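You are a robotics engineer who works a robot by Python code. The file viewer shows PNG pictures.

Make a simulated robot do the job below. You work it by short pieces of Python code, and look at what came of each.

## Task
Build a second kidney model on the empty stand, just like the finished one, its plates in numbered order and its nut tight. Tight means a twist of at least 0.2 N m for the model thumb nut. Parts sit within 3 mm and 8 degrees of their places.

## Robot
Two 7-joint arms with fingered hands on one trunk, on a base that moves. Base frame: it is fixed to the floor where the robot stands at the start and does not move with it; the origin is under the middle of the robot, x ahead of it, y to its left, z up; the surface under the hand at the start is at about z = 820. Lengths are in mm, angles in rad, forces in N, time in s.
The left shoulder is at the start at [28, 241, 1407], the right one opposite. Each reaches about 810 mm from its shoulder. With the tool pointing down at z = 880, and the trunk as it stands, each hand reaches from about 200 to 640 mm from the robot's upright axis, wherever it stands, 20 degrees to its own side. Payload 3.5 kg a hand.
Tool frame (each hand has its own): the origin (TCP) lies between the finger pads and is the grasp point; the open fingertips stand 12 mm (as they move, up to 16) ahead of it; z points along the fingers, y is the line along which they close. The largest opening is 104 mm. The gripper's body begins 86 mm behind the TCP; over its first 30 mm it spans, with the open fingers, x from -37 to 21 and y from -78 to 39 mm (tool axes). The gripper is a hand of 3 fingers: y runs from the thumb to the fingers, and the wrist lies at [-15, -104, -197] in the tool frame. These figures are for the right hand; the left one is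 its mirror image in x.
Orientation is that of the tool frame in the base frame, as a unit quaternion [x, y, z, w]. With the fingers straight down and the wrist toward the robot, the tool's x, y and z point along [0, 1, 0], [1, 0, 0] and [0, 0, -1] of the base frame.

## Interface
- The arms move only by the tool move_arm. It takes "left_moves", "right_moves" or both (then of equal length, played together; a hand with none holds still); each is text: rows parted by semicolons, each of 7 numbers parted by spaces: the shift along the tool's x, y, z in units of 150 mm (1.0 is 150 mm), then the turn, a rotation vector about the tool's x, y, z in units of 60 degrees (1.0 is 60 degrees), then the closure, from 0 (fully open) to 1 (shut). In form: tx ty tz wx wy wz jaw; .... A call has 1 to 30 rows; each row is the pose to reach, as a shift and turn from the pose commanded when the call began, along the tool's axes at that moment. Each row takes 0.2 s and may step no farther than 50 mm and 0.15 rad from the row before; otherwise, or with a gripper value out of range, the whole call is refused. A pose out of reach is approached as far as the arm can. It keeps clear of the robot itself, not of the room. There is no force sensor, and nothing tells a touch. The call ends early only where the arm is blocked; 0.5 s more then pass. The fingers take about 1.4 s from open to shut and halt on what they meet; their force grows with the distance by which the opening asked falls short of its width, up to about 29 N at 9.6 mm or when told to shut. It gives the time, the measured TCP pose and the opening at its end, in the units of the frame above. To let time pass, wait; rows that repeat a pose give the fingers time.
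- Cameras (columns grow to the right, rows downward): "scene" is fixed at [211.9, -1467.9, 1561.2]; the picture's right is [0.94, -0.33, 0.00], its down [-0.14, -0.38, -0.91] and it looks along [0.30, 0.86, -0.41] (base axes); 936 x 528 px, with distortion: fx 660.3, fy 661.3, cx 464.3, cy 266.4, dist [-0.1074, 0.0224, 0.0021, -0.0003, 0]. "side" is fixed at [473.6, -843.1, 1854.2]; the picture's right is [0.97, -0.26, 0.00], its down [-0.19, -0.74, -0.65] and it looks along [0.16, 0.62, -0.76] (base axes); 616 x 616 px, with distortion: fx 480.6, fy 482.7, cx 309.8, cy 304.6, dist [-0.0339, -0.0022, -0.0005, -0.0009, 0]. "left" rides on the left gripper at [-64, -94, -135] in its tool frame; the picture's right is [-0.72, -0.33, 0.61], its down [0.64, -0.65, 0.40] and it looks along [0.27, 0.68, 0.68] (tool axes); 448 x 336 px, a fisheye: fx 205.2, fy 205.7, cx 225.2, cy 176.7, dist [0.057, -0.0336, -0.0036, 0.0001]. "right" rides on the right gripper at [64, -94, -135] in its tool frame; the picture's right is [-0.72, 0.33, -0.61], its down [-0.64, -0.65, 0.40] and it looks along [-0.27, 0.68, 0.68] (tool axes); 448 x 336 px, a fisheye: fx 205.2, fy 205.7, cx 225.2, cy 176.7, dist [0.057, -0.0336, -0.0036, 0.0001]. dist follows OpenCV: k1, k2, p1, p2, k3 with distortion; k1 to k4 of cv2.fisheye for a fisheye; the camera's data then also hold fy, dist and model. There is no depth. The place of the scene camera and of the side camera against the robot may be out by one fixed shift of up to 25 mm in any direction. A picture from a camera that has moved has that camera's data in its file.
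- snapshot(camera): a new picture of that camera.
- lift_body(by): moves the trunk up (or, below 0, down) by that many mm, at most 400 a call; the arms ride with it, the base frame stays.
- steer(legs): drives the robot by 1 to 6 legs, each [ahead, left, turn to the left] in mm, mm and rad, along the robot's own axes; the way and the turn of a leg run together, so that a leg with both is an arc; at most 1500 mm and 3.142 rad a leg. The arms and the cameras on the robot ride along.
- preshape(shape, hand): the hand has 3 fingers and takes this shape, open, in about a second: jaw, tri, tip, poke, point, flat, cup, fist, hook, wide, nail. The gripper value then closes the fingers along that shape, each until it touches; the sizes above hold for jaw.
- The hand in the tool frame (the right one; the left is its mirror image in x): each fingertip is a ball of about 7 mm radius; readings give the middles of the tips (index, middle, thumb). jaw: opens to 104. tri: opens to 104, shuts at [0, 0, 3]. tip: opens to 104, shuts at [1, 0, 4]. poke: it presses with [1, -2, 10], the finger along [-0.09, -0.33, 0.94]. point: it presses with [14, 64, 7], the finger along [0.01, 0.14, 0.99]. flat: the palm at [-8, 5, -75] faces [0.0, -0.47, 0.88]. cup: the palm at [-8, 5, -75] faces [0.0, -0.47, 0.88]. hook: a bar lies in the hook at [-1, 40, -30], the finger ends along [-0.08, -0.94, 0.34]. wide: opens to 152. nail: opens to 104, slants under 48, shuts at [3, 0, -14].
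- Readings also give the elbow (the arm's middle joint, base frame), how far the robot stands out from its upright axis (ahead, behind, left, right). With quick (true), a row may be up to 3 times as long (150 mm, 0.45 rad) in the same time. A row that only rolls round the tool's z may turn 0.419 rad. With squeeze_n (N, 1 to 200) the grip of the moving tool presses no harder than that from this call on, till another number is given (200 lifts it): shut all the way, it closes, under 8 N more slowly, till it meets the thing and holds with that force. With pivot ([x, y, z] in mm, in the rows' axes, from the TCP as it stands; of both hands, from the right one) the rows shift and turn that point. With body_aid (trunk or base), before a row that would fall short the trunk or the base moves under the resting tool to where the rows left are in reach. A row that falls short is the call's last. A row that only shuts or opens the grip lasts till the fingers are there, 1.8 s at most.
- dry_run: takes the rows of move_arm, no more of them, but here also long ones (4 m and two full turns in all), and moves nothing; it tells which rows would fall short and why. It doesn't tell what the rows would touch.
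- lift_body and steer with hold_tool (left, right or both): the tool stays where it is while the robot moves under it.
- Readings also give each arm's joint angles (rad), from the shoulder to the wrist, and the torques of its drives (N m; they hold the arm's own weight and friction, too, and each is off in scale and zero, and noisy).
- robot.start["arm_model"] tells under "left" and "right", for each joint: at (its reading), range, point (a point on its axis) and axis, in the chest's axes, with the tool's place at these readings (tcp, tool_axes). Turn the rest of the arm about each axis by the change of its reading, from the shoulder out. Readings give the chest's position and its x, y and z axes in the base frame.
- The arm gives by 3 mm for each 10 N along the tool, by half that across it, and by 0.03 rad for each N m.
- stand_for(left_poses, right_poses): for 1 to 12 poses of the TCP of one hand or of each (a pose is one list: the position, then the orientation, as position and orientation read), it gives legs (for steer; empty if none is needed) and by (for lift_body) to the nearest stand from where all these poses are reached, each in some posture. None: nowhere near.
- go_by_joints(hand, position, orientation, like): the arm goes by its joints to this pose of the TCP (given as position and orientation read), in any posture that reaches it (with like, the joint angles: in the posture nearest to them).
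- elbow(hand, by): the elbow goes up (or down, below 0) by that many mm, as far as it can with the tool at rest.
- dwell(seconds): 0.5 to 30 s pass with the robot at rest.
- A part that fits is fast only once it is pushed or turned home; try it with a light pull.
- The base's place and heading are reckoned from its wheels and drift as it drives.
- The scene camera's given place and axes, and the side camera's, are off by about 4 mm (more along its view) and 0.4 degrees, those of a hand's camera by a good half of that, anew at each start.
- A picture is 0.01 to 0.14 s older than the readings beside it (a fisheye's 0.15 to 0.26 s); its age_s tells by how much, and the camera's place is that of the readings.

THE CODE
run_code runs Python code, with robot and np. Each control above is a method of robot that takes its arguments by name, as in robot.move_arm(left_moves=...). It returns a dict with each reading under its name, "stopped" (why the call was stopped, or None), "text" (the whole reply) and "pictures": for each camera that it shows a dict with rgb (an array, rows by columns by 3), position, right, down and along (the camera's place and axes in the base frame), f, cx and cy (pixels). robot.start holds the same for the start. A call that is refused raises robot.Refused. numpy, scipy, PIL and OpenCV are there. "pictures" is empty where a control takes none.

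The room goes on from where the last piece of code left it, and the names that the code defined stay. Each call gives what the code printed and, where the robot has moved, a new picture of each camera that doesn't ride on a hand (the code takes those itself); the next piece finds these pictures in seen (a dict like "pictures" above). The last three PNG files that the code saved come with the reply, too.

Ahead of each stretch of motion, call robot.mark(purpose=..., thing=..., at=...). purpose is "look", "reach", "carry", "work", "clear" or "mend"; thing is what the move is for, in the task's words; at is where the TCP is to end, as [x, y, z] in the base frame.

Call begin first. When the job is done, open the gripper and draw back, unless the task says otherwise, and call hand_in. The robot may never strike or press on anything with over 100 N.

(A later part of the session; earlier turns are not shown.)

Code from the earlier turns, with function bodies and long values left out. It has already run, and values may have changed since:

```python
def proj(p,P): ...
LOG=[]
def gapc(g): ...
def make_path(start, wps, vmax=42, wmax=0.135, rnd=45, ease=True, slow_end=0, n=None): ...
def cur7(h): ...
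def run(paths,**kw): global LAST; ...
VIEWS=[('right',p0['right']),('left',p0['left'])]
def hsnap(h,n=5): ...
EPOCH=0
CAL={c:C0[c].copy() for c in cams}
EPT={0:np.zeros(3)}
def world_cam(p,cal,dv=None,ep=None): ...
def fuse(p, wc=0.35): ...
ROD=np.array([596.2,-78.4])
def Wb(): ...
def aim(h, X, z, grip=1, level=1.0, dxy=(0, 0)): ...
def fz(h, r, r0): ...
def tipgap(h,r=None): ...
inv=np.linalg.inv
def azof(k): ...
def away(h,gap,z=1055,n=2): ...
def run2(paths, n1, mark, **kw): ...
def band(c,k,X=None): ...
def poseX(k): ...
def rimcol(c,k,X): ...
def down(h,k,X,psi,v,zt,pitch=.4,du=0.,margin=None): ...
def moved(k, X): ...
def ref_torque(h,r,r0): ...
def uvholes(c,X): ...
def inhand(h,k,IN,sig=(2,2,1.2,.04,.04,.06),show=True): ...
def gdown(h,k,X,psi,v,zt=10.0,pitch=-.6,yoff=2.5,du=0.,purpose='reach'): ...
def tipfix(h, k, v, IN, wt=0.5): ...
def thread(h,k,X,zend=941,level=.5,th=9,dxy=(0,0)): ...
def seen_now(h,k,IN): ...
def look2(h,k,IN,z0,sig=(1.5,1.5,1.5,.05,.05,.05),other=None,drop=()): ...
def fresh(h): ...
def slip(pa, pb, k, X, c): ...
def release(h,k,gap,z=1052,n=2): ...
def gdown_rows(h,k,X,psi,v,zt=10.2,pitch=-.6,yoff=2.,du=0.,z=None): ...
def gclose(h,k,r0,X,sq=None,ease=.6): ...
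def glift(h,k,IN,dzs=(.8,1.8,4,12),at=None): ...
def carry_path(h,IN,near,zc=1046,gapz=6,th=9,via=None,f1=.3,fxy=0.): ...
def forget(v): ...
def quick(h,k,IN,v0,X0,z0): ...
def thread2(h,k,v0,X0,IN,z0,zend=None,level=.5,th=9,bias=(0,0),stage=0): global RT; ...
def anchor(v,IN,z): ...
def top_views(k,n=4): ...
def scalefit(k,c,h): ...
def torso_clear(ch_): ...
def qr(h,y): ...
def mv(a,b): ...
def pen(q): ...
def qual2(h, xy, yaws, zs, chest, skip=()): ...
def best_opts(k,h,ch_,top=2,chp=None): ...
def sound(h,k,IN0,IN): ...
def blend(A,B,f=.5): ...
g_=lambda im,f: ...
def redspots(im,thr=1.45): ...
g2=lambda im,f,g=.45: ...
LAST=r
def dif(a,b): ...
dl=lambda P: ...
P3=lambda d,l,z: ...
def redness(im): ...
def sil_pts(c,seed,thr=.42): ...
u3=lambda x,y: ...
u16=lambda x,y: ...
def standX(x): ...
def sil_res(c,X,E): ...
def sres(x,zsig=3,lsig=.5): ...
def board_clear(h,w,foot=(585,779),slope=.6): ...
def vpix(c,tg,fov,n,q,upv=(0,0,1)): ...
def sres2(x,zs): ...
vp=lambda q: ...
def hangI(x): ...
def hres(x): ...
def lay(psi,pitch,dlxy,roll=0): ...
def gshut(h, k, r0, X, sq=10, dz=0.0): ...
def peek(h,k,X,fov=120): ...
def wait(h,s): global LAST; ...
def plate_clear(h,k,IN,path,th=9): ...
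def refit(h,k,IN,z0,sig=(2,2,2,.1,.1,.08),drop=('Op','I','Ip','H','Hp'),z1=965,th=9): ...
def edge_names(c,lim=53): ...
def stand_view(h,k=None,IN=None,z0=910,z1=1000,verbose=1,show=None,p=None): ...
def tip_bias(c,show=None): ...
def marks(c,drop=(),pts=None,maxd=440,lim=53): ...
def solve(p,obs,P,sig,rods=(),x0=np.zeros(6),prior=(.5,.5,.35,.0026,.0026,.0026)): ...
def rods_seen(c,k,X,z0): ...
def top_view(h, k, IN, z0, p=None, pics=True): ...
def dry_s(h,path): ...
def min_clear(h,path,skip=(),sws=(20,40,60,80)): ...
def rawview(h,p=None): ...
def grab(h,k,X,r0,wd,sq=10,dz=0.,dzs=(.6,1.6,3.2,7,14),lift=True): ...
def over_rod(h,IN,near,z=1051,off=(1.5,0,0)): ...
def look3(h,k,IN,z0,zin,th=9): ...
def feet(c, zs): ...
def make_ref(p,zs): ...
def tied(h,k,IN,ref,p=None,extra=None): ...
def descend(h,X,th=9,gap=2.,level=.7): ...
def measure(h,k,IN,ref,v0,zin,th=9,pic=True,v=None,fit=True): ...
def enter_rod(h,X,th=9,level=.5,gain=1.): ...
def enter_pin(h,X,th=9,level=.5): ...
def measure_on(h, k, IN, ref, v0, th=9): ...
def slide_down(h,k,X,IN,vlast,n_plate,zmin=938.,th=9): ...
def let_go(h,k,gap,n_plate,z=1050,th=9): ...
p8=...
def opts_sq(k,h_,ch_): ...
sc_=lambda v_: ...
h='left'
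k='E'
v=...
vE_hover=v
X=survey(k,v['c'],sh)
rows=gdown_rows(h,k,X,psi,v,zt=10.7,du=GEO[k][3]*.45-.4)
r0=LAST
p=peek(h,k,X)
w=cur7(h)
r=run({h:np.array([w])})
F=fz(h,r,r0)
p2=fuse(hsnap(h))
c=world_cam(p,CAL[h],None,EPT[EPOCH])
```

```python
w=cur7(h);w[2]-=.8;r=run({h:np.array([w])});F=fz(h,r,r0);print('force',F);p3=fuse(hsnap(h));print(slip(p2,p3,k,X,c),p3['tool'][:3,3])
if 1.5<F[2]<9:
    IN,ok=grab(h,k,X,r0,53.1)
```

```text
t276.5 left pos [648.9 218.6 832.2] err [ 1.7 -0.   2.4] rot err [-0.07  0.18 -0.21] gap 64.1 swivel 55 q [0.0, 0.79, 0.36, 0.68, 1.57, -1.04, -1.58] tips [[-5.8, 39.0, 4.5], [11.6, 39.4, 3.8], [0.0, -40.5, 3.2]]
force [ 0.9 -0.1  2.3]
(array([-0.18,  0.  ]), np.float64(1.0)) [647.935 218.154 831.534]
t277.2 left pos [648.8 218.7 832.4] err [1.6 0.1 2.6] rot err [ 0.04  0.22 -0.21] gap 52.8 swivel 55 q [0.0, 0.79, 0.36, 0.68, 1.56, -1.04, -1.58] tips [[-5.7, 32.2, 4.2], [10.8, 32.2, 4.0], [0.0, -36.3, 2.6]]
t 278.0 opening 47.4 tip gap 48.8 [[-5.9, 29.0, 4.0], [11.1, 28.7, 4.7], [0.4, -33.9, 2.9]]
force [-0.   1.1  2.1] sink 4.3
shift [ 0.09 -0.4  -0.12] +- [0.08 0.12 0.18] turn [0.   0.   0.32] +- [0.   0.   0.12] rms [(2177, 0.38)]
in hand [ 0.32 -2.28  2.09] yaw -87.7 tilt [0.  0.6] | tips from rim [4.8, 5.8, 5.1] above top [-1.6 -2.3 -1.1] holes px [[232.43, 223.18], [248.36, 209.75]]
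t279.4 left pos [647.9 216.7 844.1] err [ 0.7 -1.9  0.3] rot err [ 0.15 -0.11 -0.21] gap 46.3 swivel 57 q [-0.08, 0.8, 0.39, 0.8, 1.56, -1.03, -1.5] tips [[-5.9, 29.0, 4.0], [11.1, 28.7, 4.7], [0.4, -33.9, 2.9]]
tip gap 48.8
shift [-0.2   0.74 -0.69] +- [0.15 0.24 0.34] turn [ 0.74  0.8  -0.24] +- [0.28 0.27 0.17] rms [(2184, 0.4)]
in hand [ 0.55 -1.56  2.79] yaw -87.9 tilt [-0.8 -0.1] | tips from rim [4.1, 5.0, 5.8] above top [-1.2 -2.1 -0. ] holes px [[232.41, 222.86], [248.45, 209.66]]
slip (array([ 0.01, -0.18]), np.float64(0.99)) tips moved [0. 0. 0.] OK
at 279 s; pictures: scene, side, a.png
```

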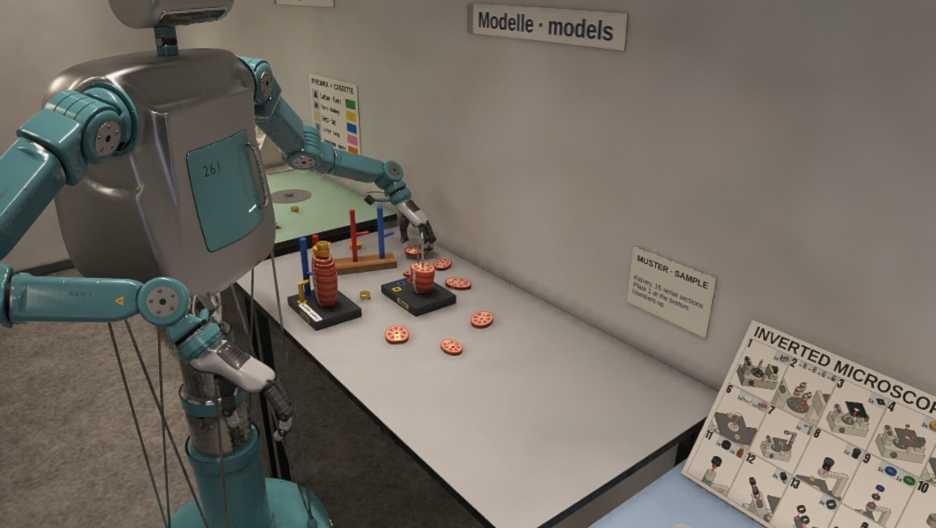

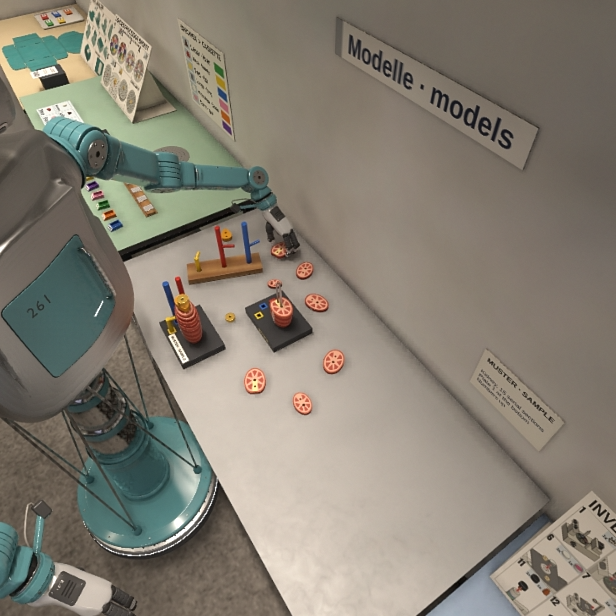

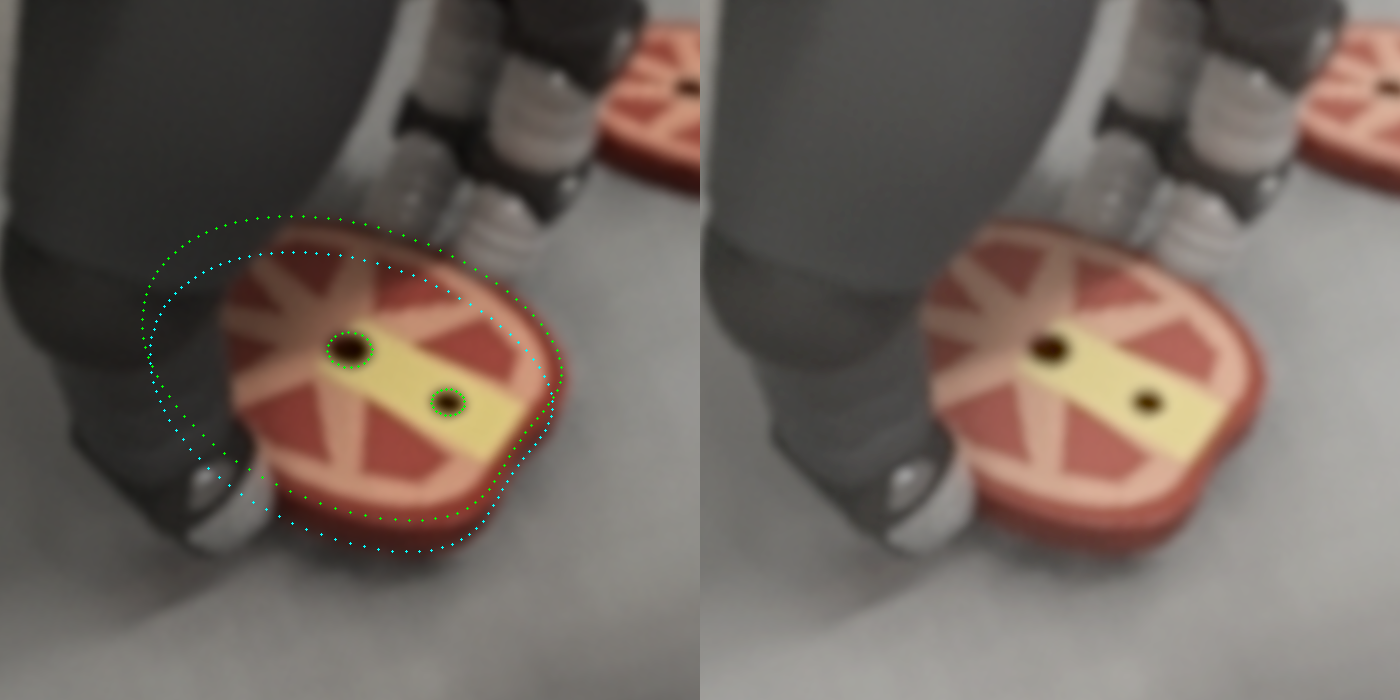

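```python
zin=2.1
def reanchor(h,IN,z):
    p=VIEWS[-1][1];c=world_cam(p,CAL[h],None,EPT[EPOCH]);T=Wb()@p['tool'];cam=(inv(T)@np.r_[c['position'],1])[:3];d=IN[:3,3]-cam;J=IN.copy();J[:3,3]+=d*(z-IN[2,3])/d[2];return J
pE=fuse(hsnap(h));vprev=rawview(h,pE)
IN=reanchor(h,IN,zin);print(IN[:3,3])
tg=over_rod(h,IN,-162,z=1055);tg[4:6]*=.5;print(tg)
w0=cur7(h)
path=make_path(w0,[[650,212,1030,-55,0,-.6,1],[590,40,1060,-125,0,0,1],tg],vmax=36,wmax=.12,slow_end=3);print(len(path),dry_s(h,path));min_clear(h,path);print(plate_clear(h,k,IN,path))
```

```text
[ 0.21  -2.017  2.1  ]
[ 586.205  -70.238 1057.099 -163.692   -0.415    0.052    1.   ]
23 every row is in reach
hand 37 blue at row 0; arm 67 at row 0; torso 260
['25tab', '44rac', '34blu', '48blu', '57wal', '61wal', '67blu', '65blu', '67blu', '70blu', '77blu', '85blu', '96blu', '107blu', '96pin', '82pin', '69rod', '53rod', '42rod', '39rod', '38rod', '38rod', '38rod']
at 279 s; pictures: scene, side
```

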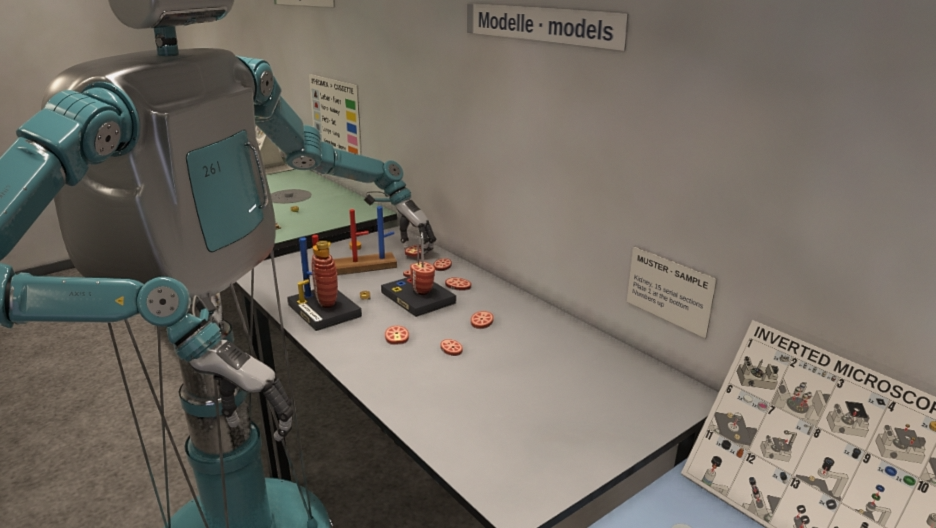

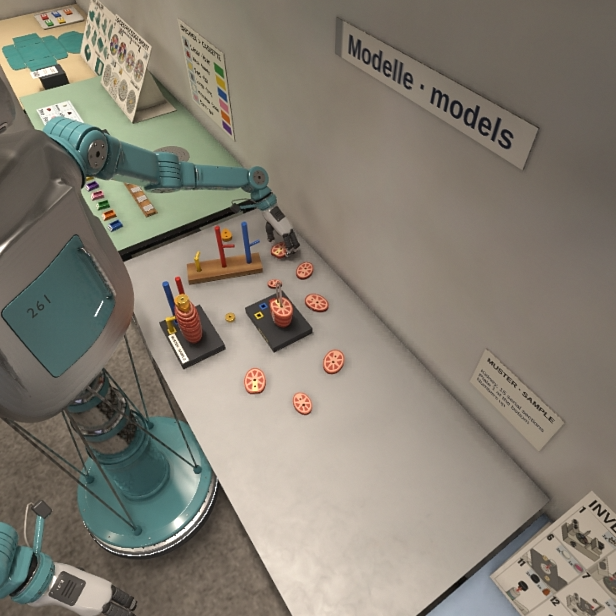

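```python
EPOCH=6
try: REF=make_ref(p8,916.5)
finally: EPOCH=7
print(sorted(REF['P']))
r=run({h:path});print(tipgap(h))
v,X,IN,s=measure(h,k,IN,REF,vprev,zin)
```

```text
rt [-0.91  1.51] misfit 0.18
pt [-1.17  1.75] misfit 0.16
dv [ 0.17  1.57 -0.38] [ 0.22 -0.14  0.01] {'C': [-0.0, 0.6], 'Cp': [-0.0, 0.7], 'G': [0.3, -0.5], 'nut': [-0.5, -0.6], 'ys': [-0.5, -0.4], 'bs': [-0.6, -0.4], 'rs': [-0.4, -0.4]} n 10 1
feet [-0.6 -1.6] [-0.33 -1.49]
['C', 'Cp', 'G', 'Gp', 'bs', 'nut', 'pf', 'pt', 'rf', 'rs', 'rt', 'ys']
t284.5 left pos [ 584.1  -69.5 1058. ] err [-2.1  0.7  0.9] rot err [-0.09 -0.02 -0.21] gap 45.7 swivel 66 q [0.87, 0.91, -0.78, 1.4, 1.74, -1.89, -1.86] tips [[-5.9, 29.0, 4.0], [11.1, 28.7, 4.7], [1.1, -34.0, 3.3]]
48.8
dv [-0.26 -0.87  1.26] [ 0.08 -0.06 -0.18] {} n 10 1
in hand [ 0.66 -1.87  2.1 ] fit z 2.0 tilt [-0.6  0.7]
slip (array([-0.48,  0.22]), np.float64(0.95)) hole - rod [-2.72 -1.01 40.54] pin hole - pin [-2.45 -0.97 57.15] turn [ 0.  -0.9 -0.9] tool-cmd [-1.4 -0.5  2.2]
at 284 s; pictures: scene, side, a.png
```

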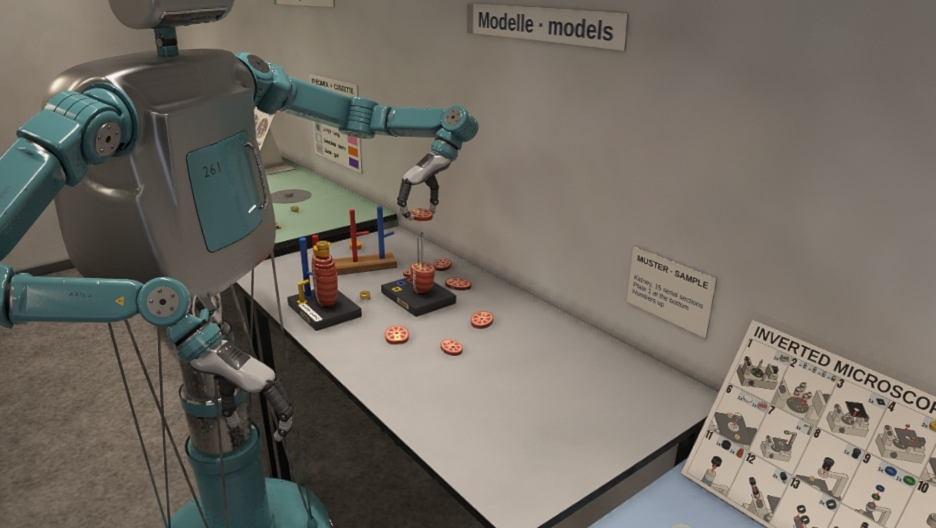

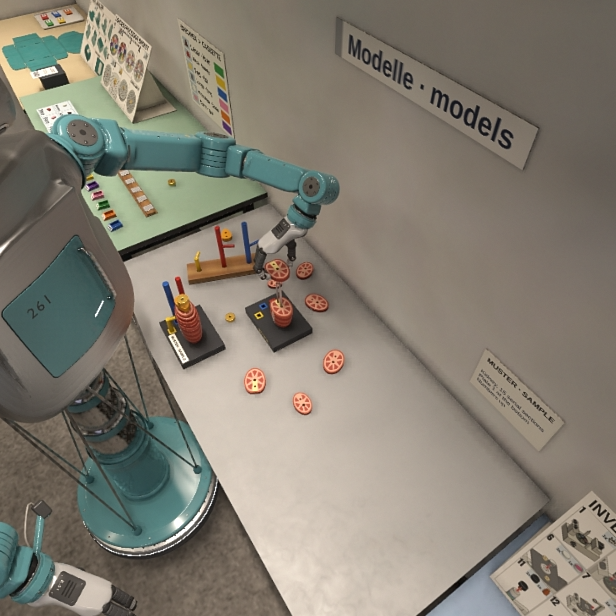

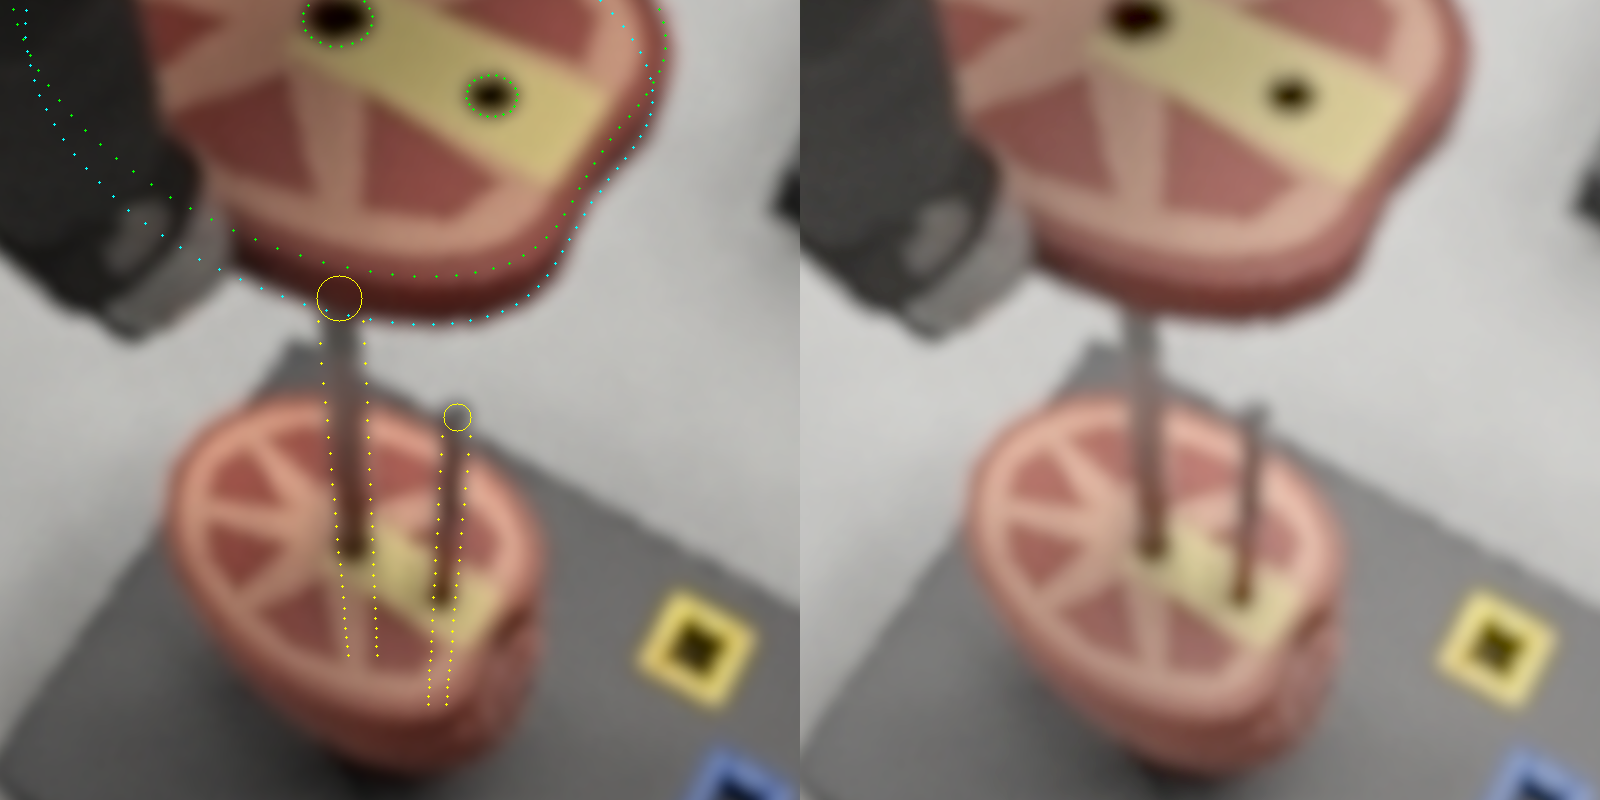

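```python
r=descend(h,X,gap=3.);v1=v
v,X,IN,s=measure(h,k,IN,REF,v1,zin)
```

```text
t285.7 left pos [ 588.   -68.9 1018.7] err [-1.   0.3 -0.9] rot err [0.02 0.03 0.06] gap 45.7 swivel 70 q [0.87, 0.89, -0.87, 1.31, 1.73, -1.8, -1.93] tips [[-5.9, 29.0, 4.0], [11.1, 28.7, 4.7], [1.1, -34.0, 3.3]]
dv [-0.33 -0.61  1.83] [ 0.23 -0.05 -0.06] {'C': [-0.0, -0.7], 'Cp': [-0.0, -0.7], 'G': [-0.5, 0.3]} n 10 0
in hand [ 0.67 -1.88  2.1 ] fit z 2.0 tilt [-0.6  0.7]
slip (array([0., 0.]), np.float64(1.0)) hole - rod [ 0.76 -0.15  2.39] pin hole - pin [ 0.68 -0.22 19.12] turn [ 0.2 -0.2  0.3] tool-cmd [-0.6 -0.7  1.6]
at 286 s; pictures: scene, side, a.png
```

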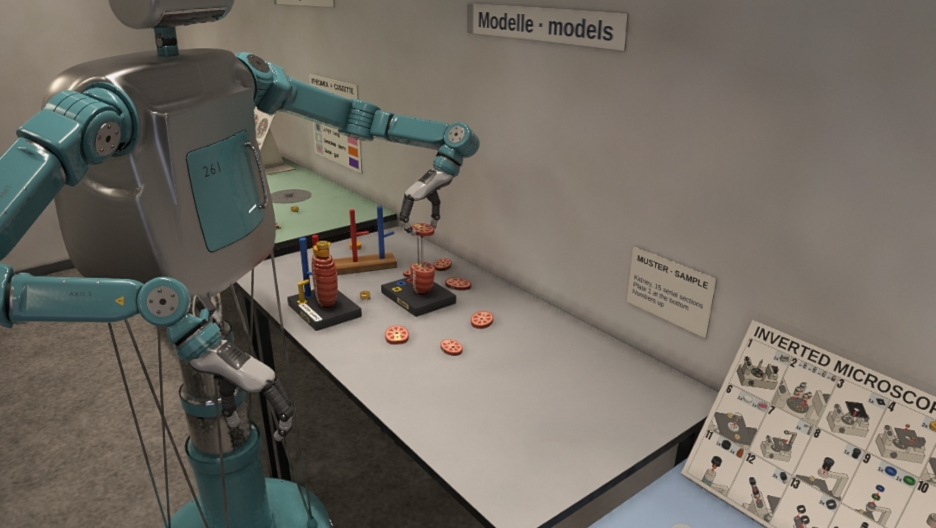

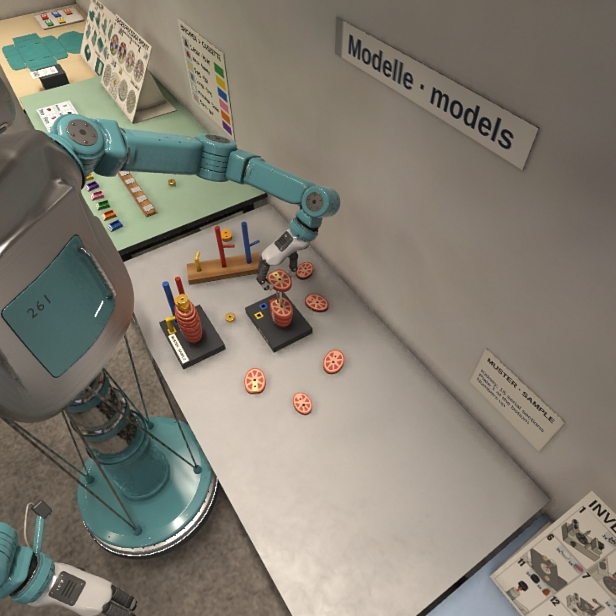

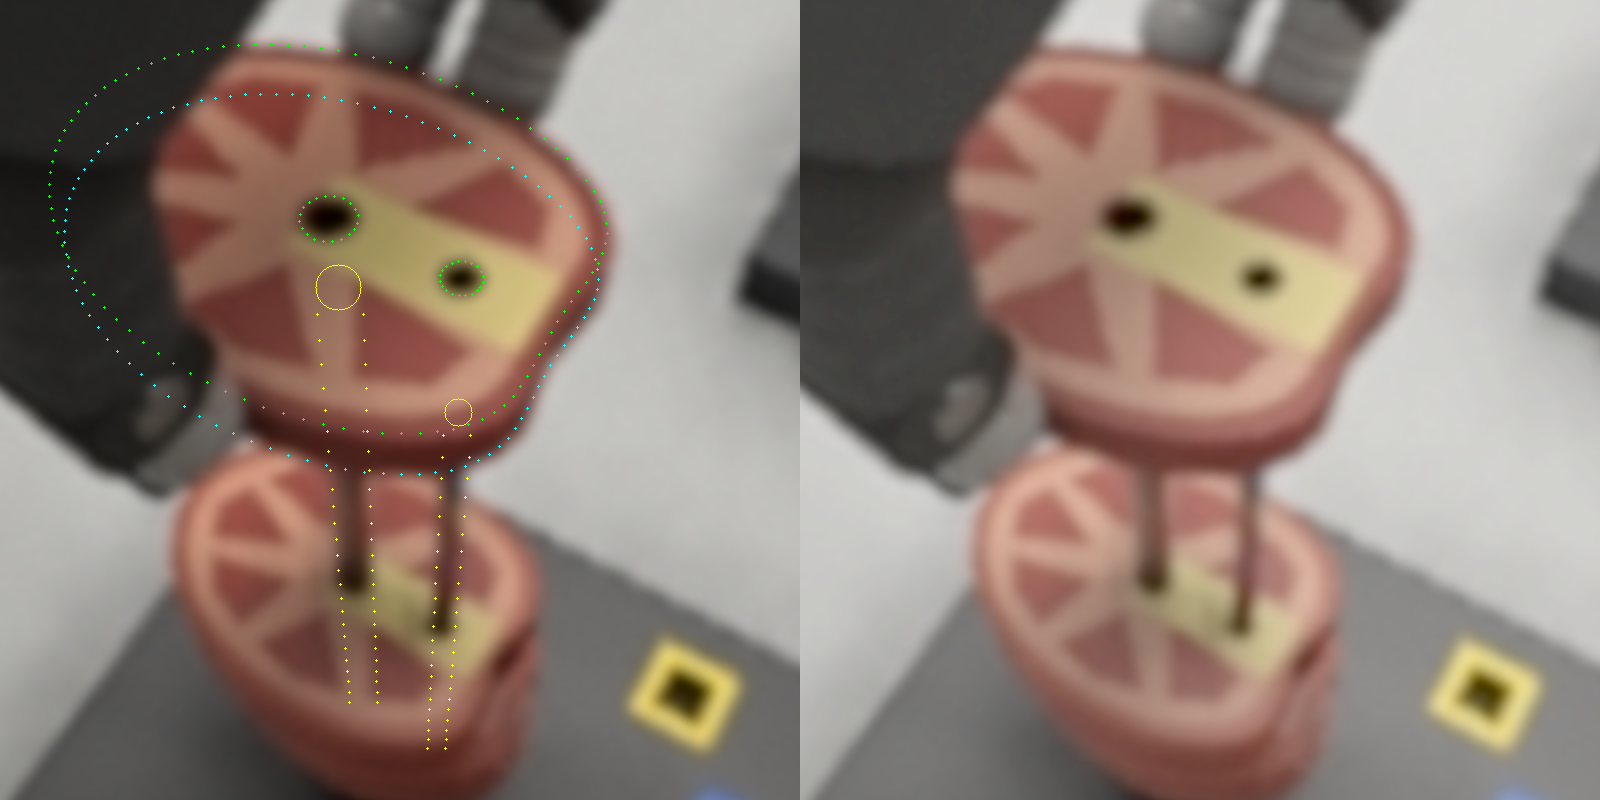

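```python
F=enter_rod(h,X,gain=.9);v1=v
v,X,IN,s=measure(h,k,IN,REF,v1,zin)
```

```text
t287.2 left pos [ 588.1  -68.9 1012.2] err [-0.3  0.1 -0.8] rot err [ 0.25 -0.31 -0.21] gap 46.6 swivel 70 q [0.86, 0.88, -0.88, 1.29, 1.72, -1.8, -1.95] tips [[-5.9, 29.0, 4.0], [10.9, 28.2, 3.3], [0.2, -34.0, 2.9]]
force [ 0.4 -0.6 -0.5]
dv [-0.19 -0.58  1.71] [ 0.22 -0.11 -0.06] {'Cp': [-0.1, -0.5], 'G': [-0.4, 0.3]} n 10 1
in hand [ 0.64 -1.71  2.1 ] fit z 1.6 tilt [0.3 0.5]
slip (array([-0.08, -0.32]), np.float64(0.97)) hole - rod [ 0.04  0.38 -4.33] pin hole - pin [-0.24  0.24 12.66] turn [1.  0.1 1. ] tool-cmd [-0.4 -0.5  1.5]
at 287 s; pictures: scene, side, a.png
```

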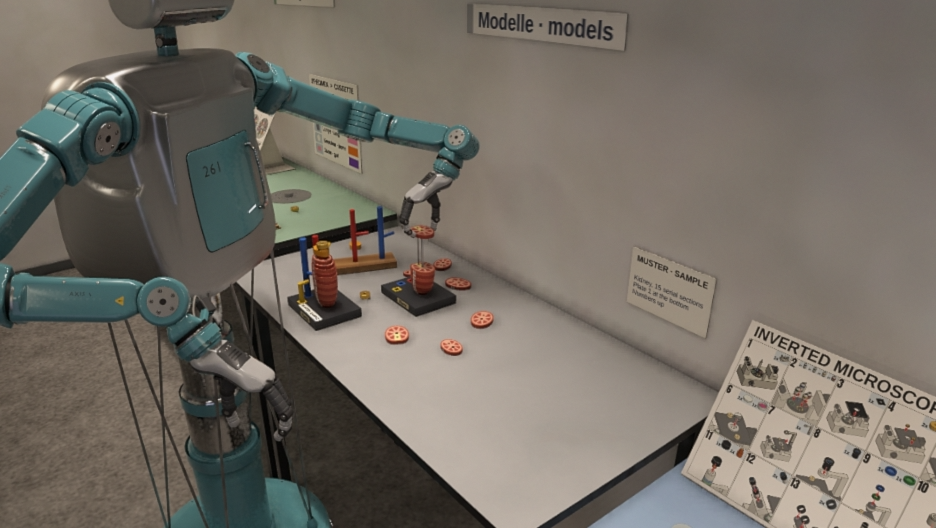

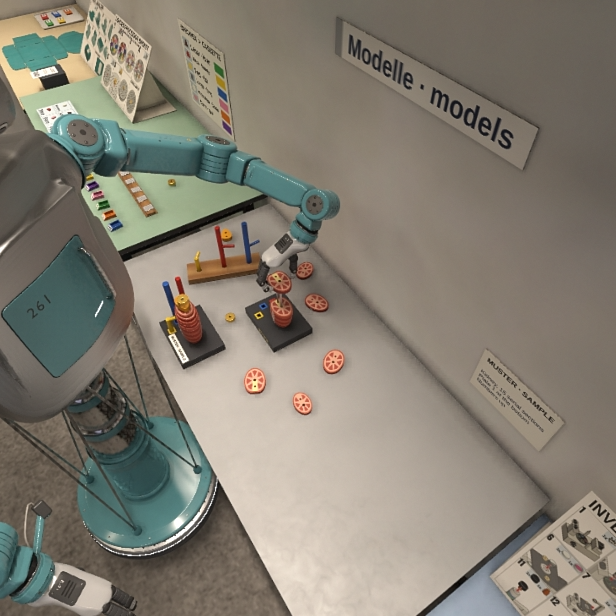

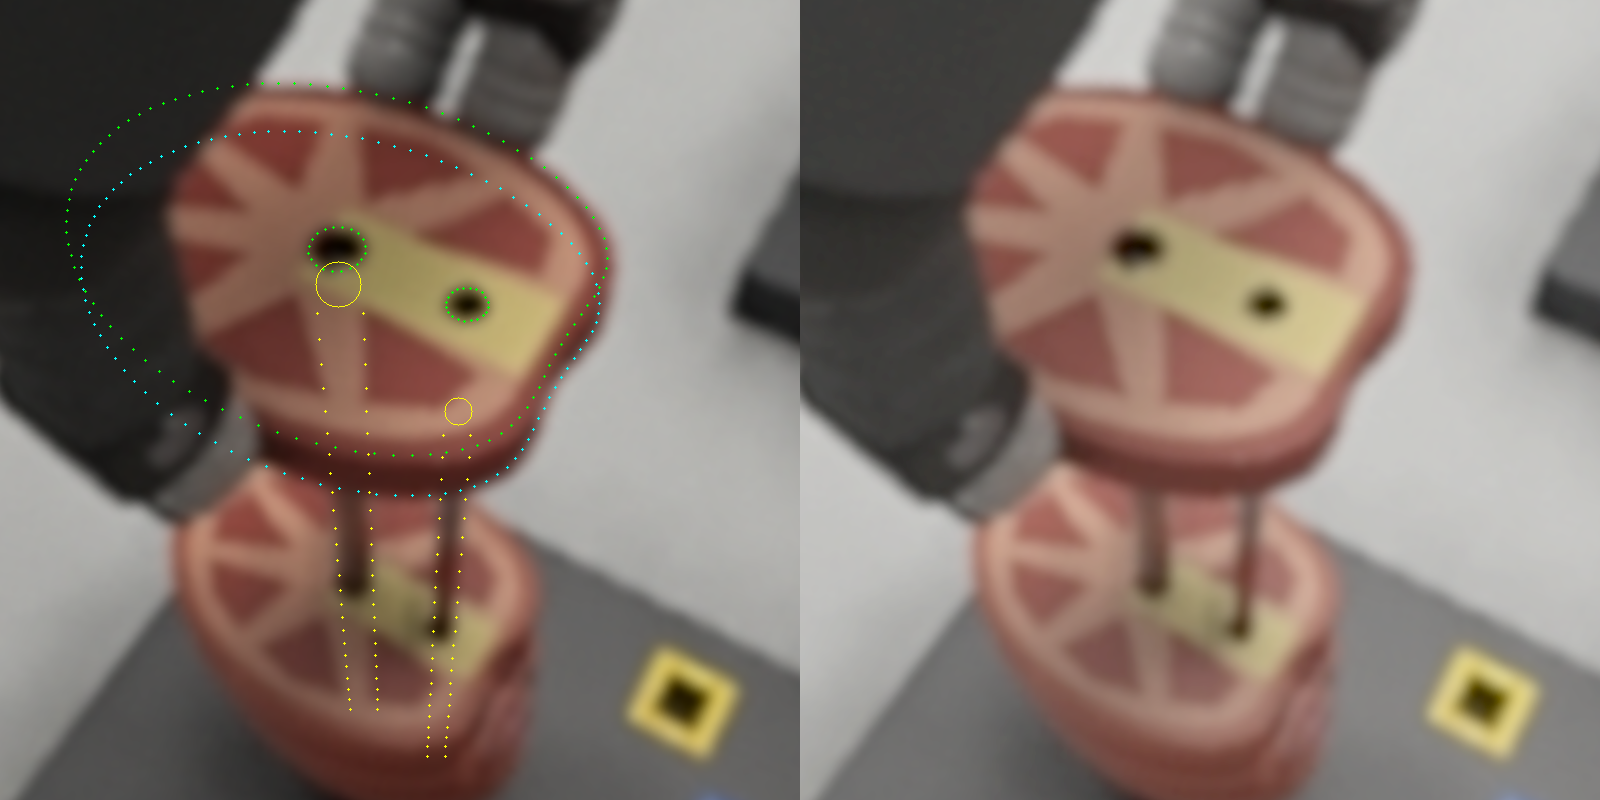

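```python
F=enter_pin(h,X);v1=v
v,X,IN,s=measure_on(h,k,IN,REF,v1)
```

```text
t288.6 left pos [588.6 -69.3 996.8] err [ 0.2 -0.2  0.7] rot err [ 0.23  0.01 -0.18] gap 46.6 swivel 71 q [0.85, 0.86, -0.89, 1.25, 1.7, -1.78, -2.01] tips [[-5.9, 29.0, 4.0], [10.4, 29.6, 3.4], [0.2, -34.0, 2.9]]
force [-1.1 -0.   1.4]
dv [-0.41 -0.75  2.12] [ 0.28 -0.09 -0.05] {'G': [-0.4, 0.4]} n 10 0
slip (array([0.03, 0.16]), np.float64(0.91)) in hand [ 0.45 -2.26  1.8 ] [ 2.3 -0.1] hole bottom - rod [  0.31   0.49 987.87] pin [ 0.52  0.5  -2.28] turn [ 2.4  1.4 -0.6] tool-cmd [-0.4 -0.8  2.6]
at 289 s; pictures: scene, side, a.png
```

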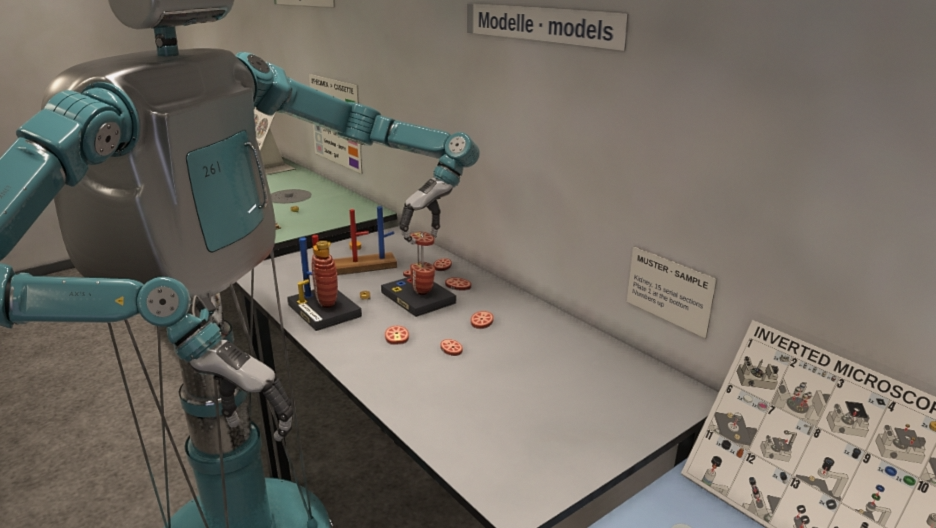

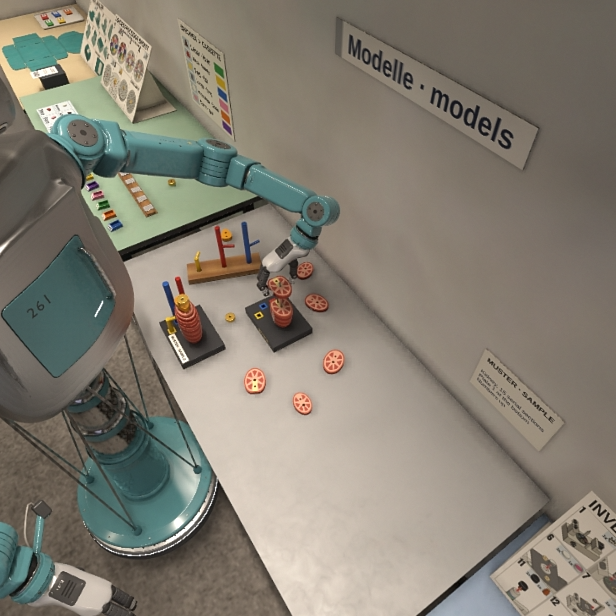

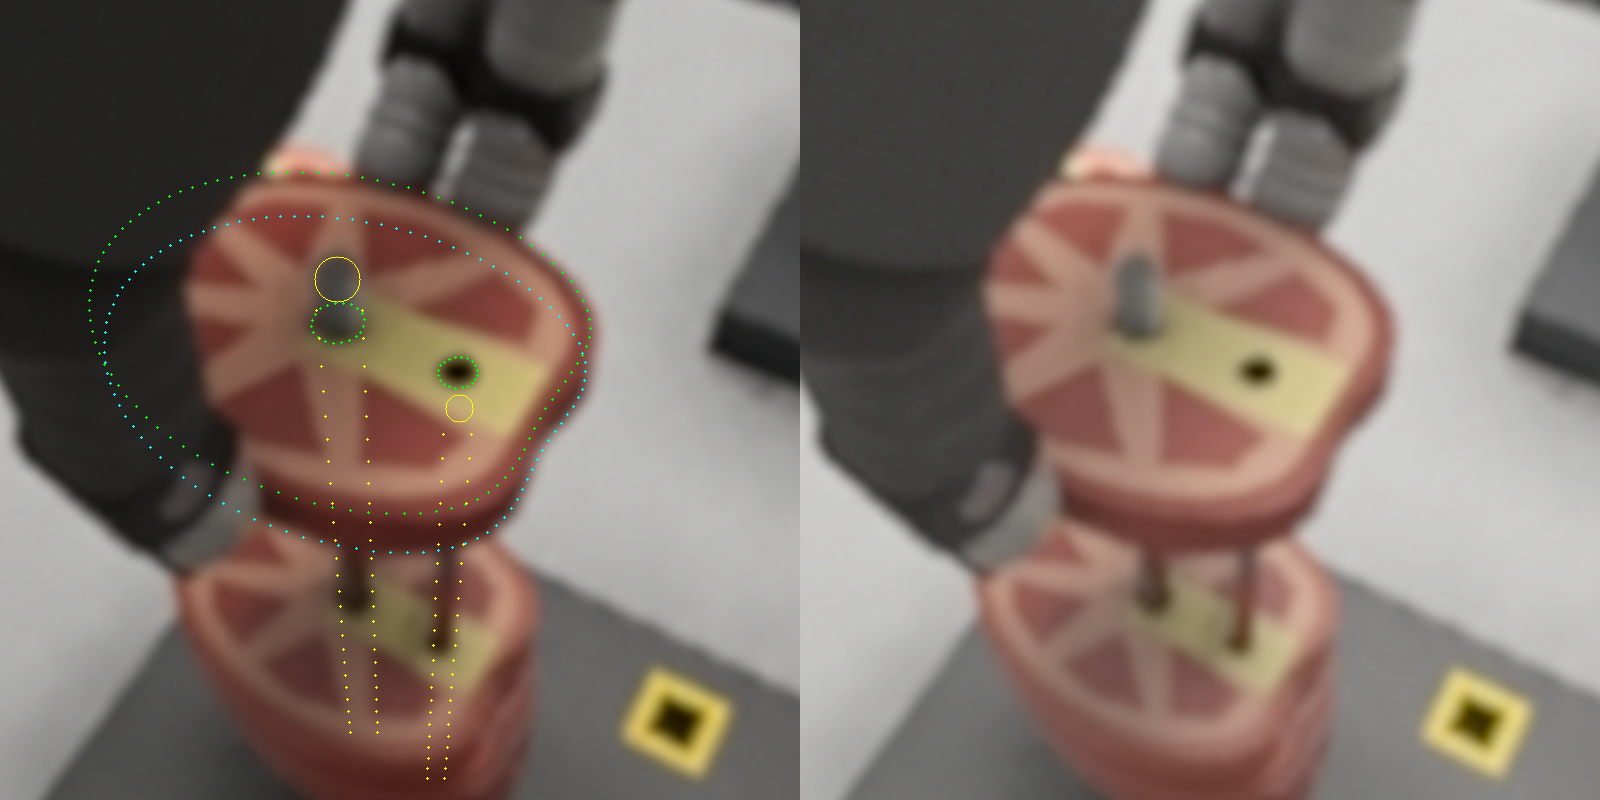

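```python
w=aim(h,X,X[2,3]-5,level=.5,dxy=((X@[0,0,-4.5,1])[:2]-ROD)*.4);w0=cur7(h);r0=LAST
r=run({h:np.array([w0+(w-w0)*f for f in(.4,1)])});F=fz(h,r,r0);print(F)
v1=v;v,X,IN,s=measure_on(h,k,IN,REF,v1)
if abs(F[2])<3.5 and np.abs(s[0]).max()<1: print(slide_down(h,k,X,IN,v,9))
```

```text
t289.4 left pos [588.  -69.6 991.3] err [-0.  -0.5  0.2] rot err [-0.03 -0.07 -0.09] gap 46.6 swivel 71 q [0.82, 0.87, -0.88, 1.26, 1.7, -1.74, -2.02] tips [[-5.9, 29.0, 4.0], [10.4, 29.6, 3.4], [0.2, -34.0, 2.9]]
[ 0.7  0.4 -1.7]
dv [-0.5  -0.28  2.09] [ 0.33 -0.03 -0.21] {'C': [0.1, -0.5], 'Cp': [0.1, -0.6], 'G': [-0.6, 0.4], 'nut': [0.1, 0.5]} n 9 0
slip (array([0.03, 0.05]), np.float64(0.94)) in hand [ 0.59 -1.84  2.5 ] [ 2.5 -0.4] hole bottom - rod [ -0.22   0.18 981.65] pin [-0.    0.19 -8.89] turn [ 1.2  1.1 -0.7] tool-cmd [-0.3 -0.6  2.1]
t290.8 left pos [588.2 -69.7 939. ] err [ 0.2 -0.6  1. ] rot err [-0.03 -0.07 -0.16] gap 46.6 swivel 72 q [0.78, 0.79, -0.9, 1.11, 1.64, -1.68, -2.14] tips [[-5.9, 29.0, 4.0], [10.4, 29.6, 3.4], [0.2, -34.0, 2.9]]
force [ 0.1 -0.3  1.4] slip (array([ 0.12, -0.08]), np.float64(0.83))
True
at 291 s; pictures: scene, side, a.png
```

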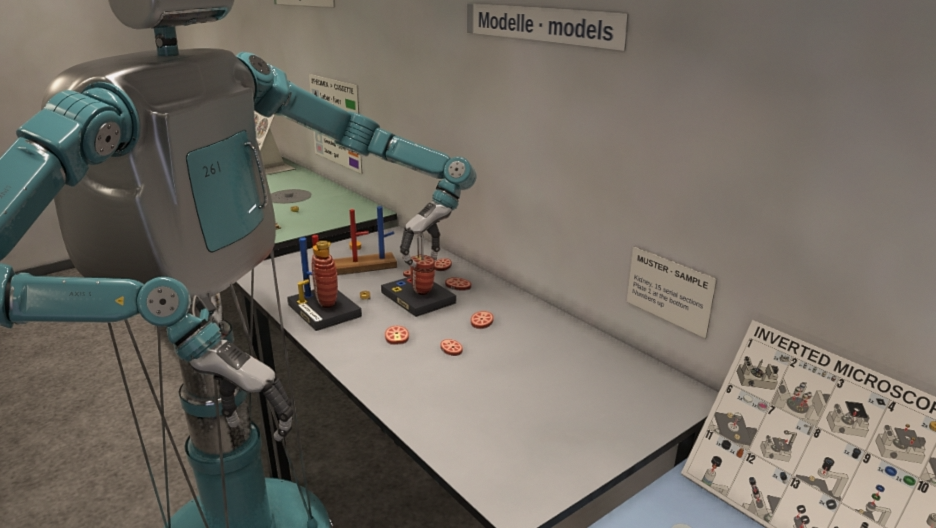

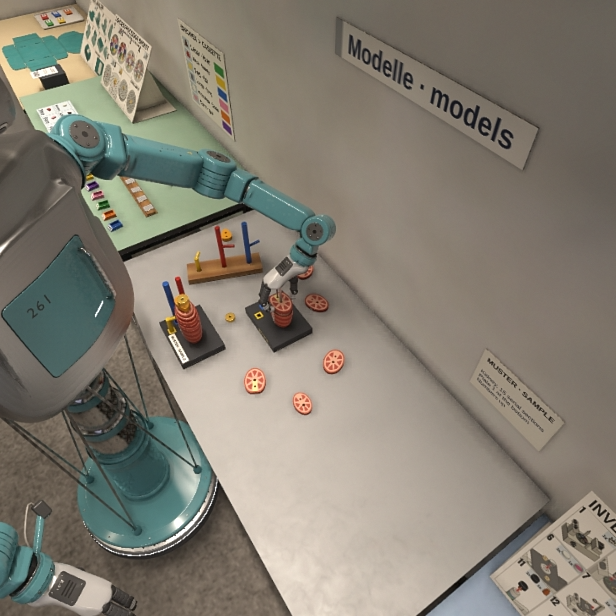

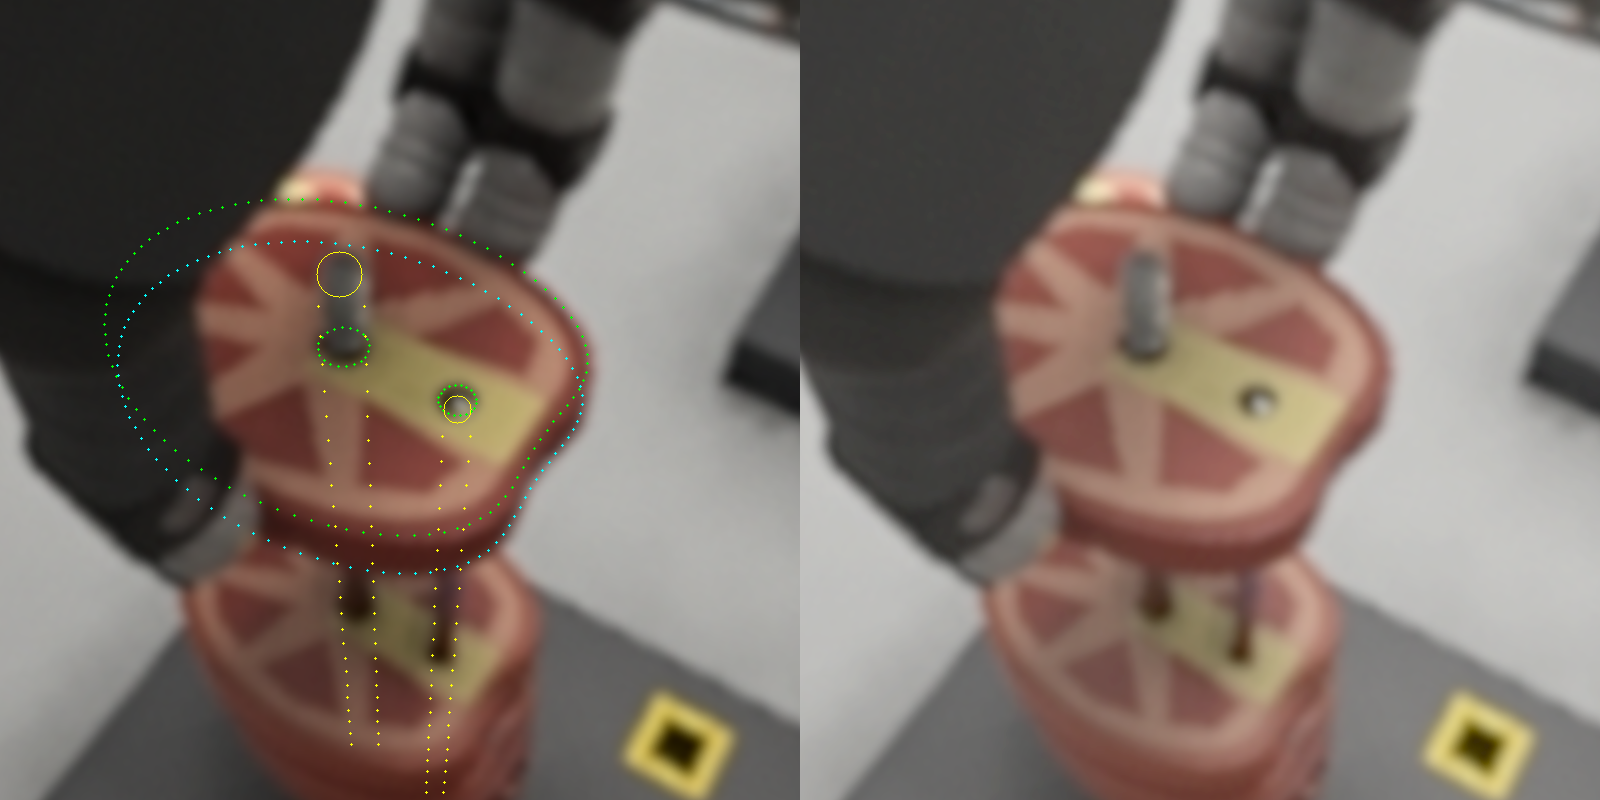

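```python
p9=let_go(h,k,69,9)
print(LAST["left joints allow a turn about the tool's z of"], [ (j['at'],j['range']) for j in robot.start['arm_model']['left']['joints']] if 'joints' in robot.start['arm_model']['left'] else robot.start['arm_model']['left'])
```

```text
t293.5 left pos [ 589.6  -70.6 1049.5] err [ 1.6 -1.5 -0.5] rot err [ 0.12 -0.23 -0.16] gap 70.6 swivel 69 q [0.9, 0.92, -0.85, 1.37, 1.76, -1.84, -1.89] tips [[-6.5, 41.3, 3.1], [10.3, 41.5, 3.9], [0.8, -42.5, 3.3]]
[1.396, -3.316] {'at': [0.41748, -0.00436, -0.55728, 2.22495, -0.14975, -2.00922, 0.47857], 'range': [[-1.15192, 2.96706], [-0.40143, 2.56563], [-2.56563, 2.56563], [0.03491, 2.51327], [-2.86234, 2.86234], [-2.00713, 2.00713], [-3.00197, 3.00197]], 'point': [[20.0, 173.5, 0.0], [20.0, 240.5, 0.0], [56.7, 240.1, -82.7], [164.6, 224.0, -265.7], [220.1, 177.5, -206.5], [289.8, 98.6, -49.2], [323.9, 98.6, -92.4]], 'axis': [[0.0, -1.0, 0.0], [0.9141, 0.0, 0.4055], [-0.4055, 0.0043, 0.9141], [-0.485, -0.8487, -0.2111], [-0.3681, 0.4171, -0.831], [-0.3612, -0.8877, -0.2855], [-0.6194, -0.0005, 0.7851]], 'slides': [False, False, False, False, False, False, False], 'tcp': [398.6, 83.6, -244.1], 'tool_axes': [[-0.0004, 1.0, 0.0003], [0.9998, 0.0004, 0.0222], [0.0222, 0.0003, -0.9998]]}
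at 293 s; pictures: scene, side, a.png
```

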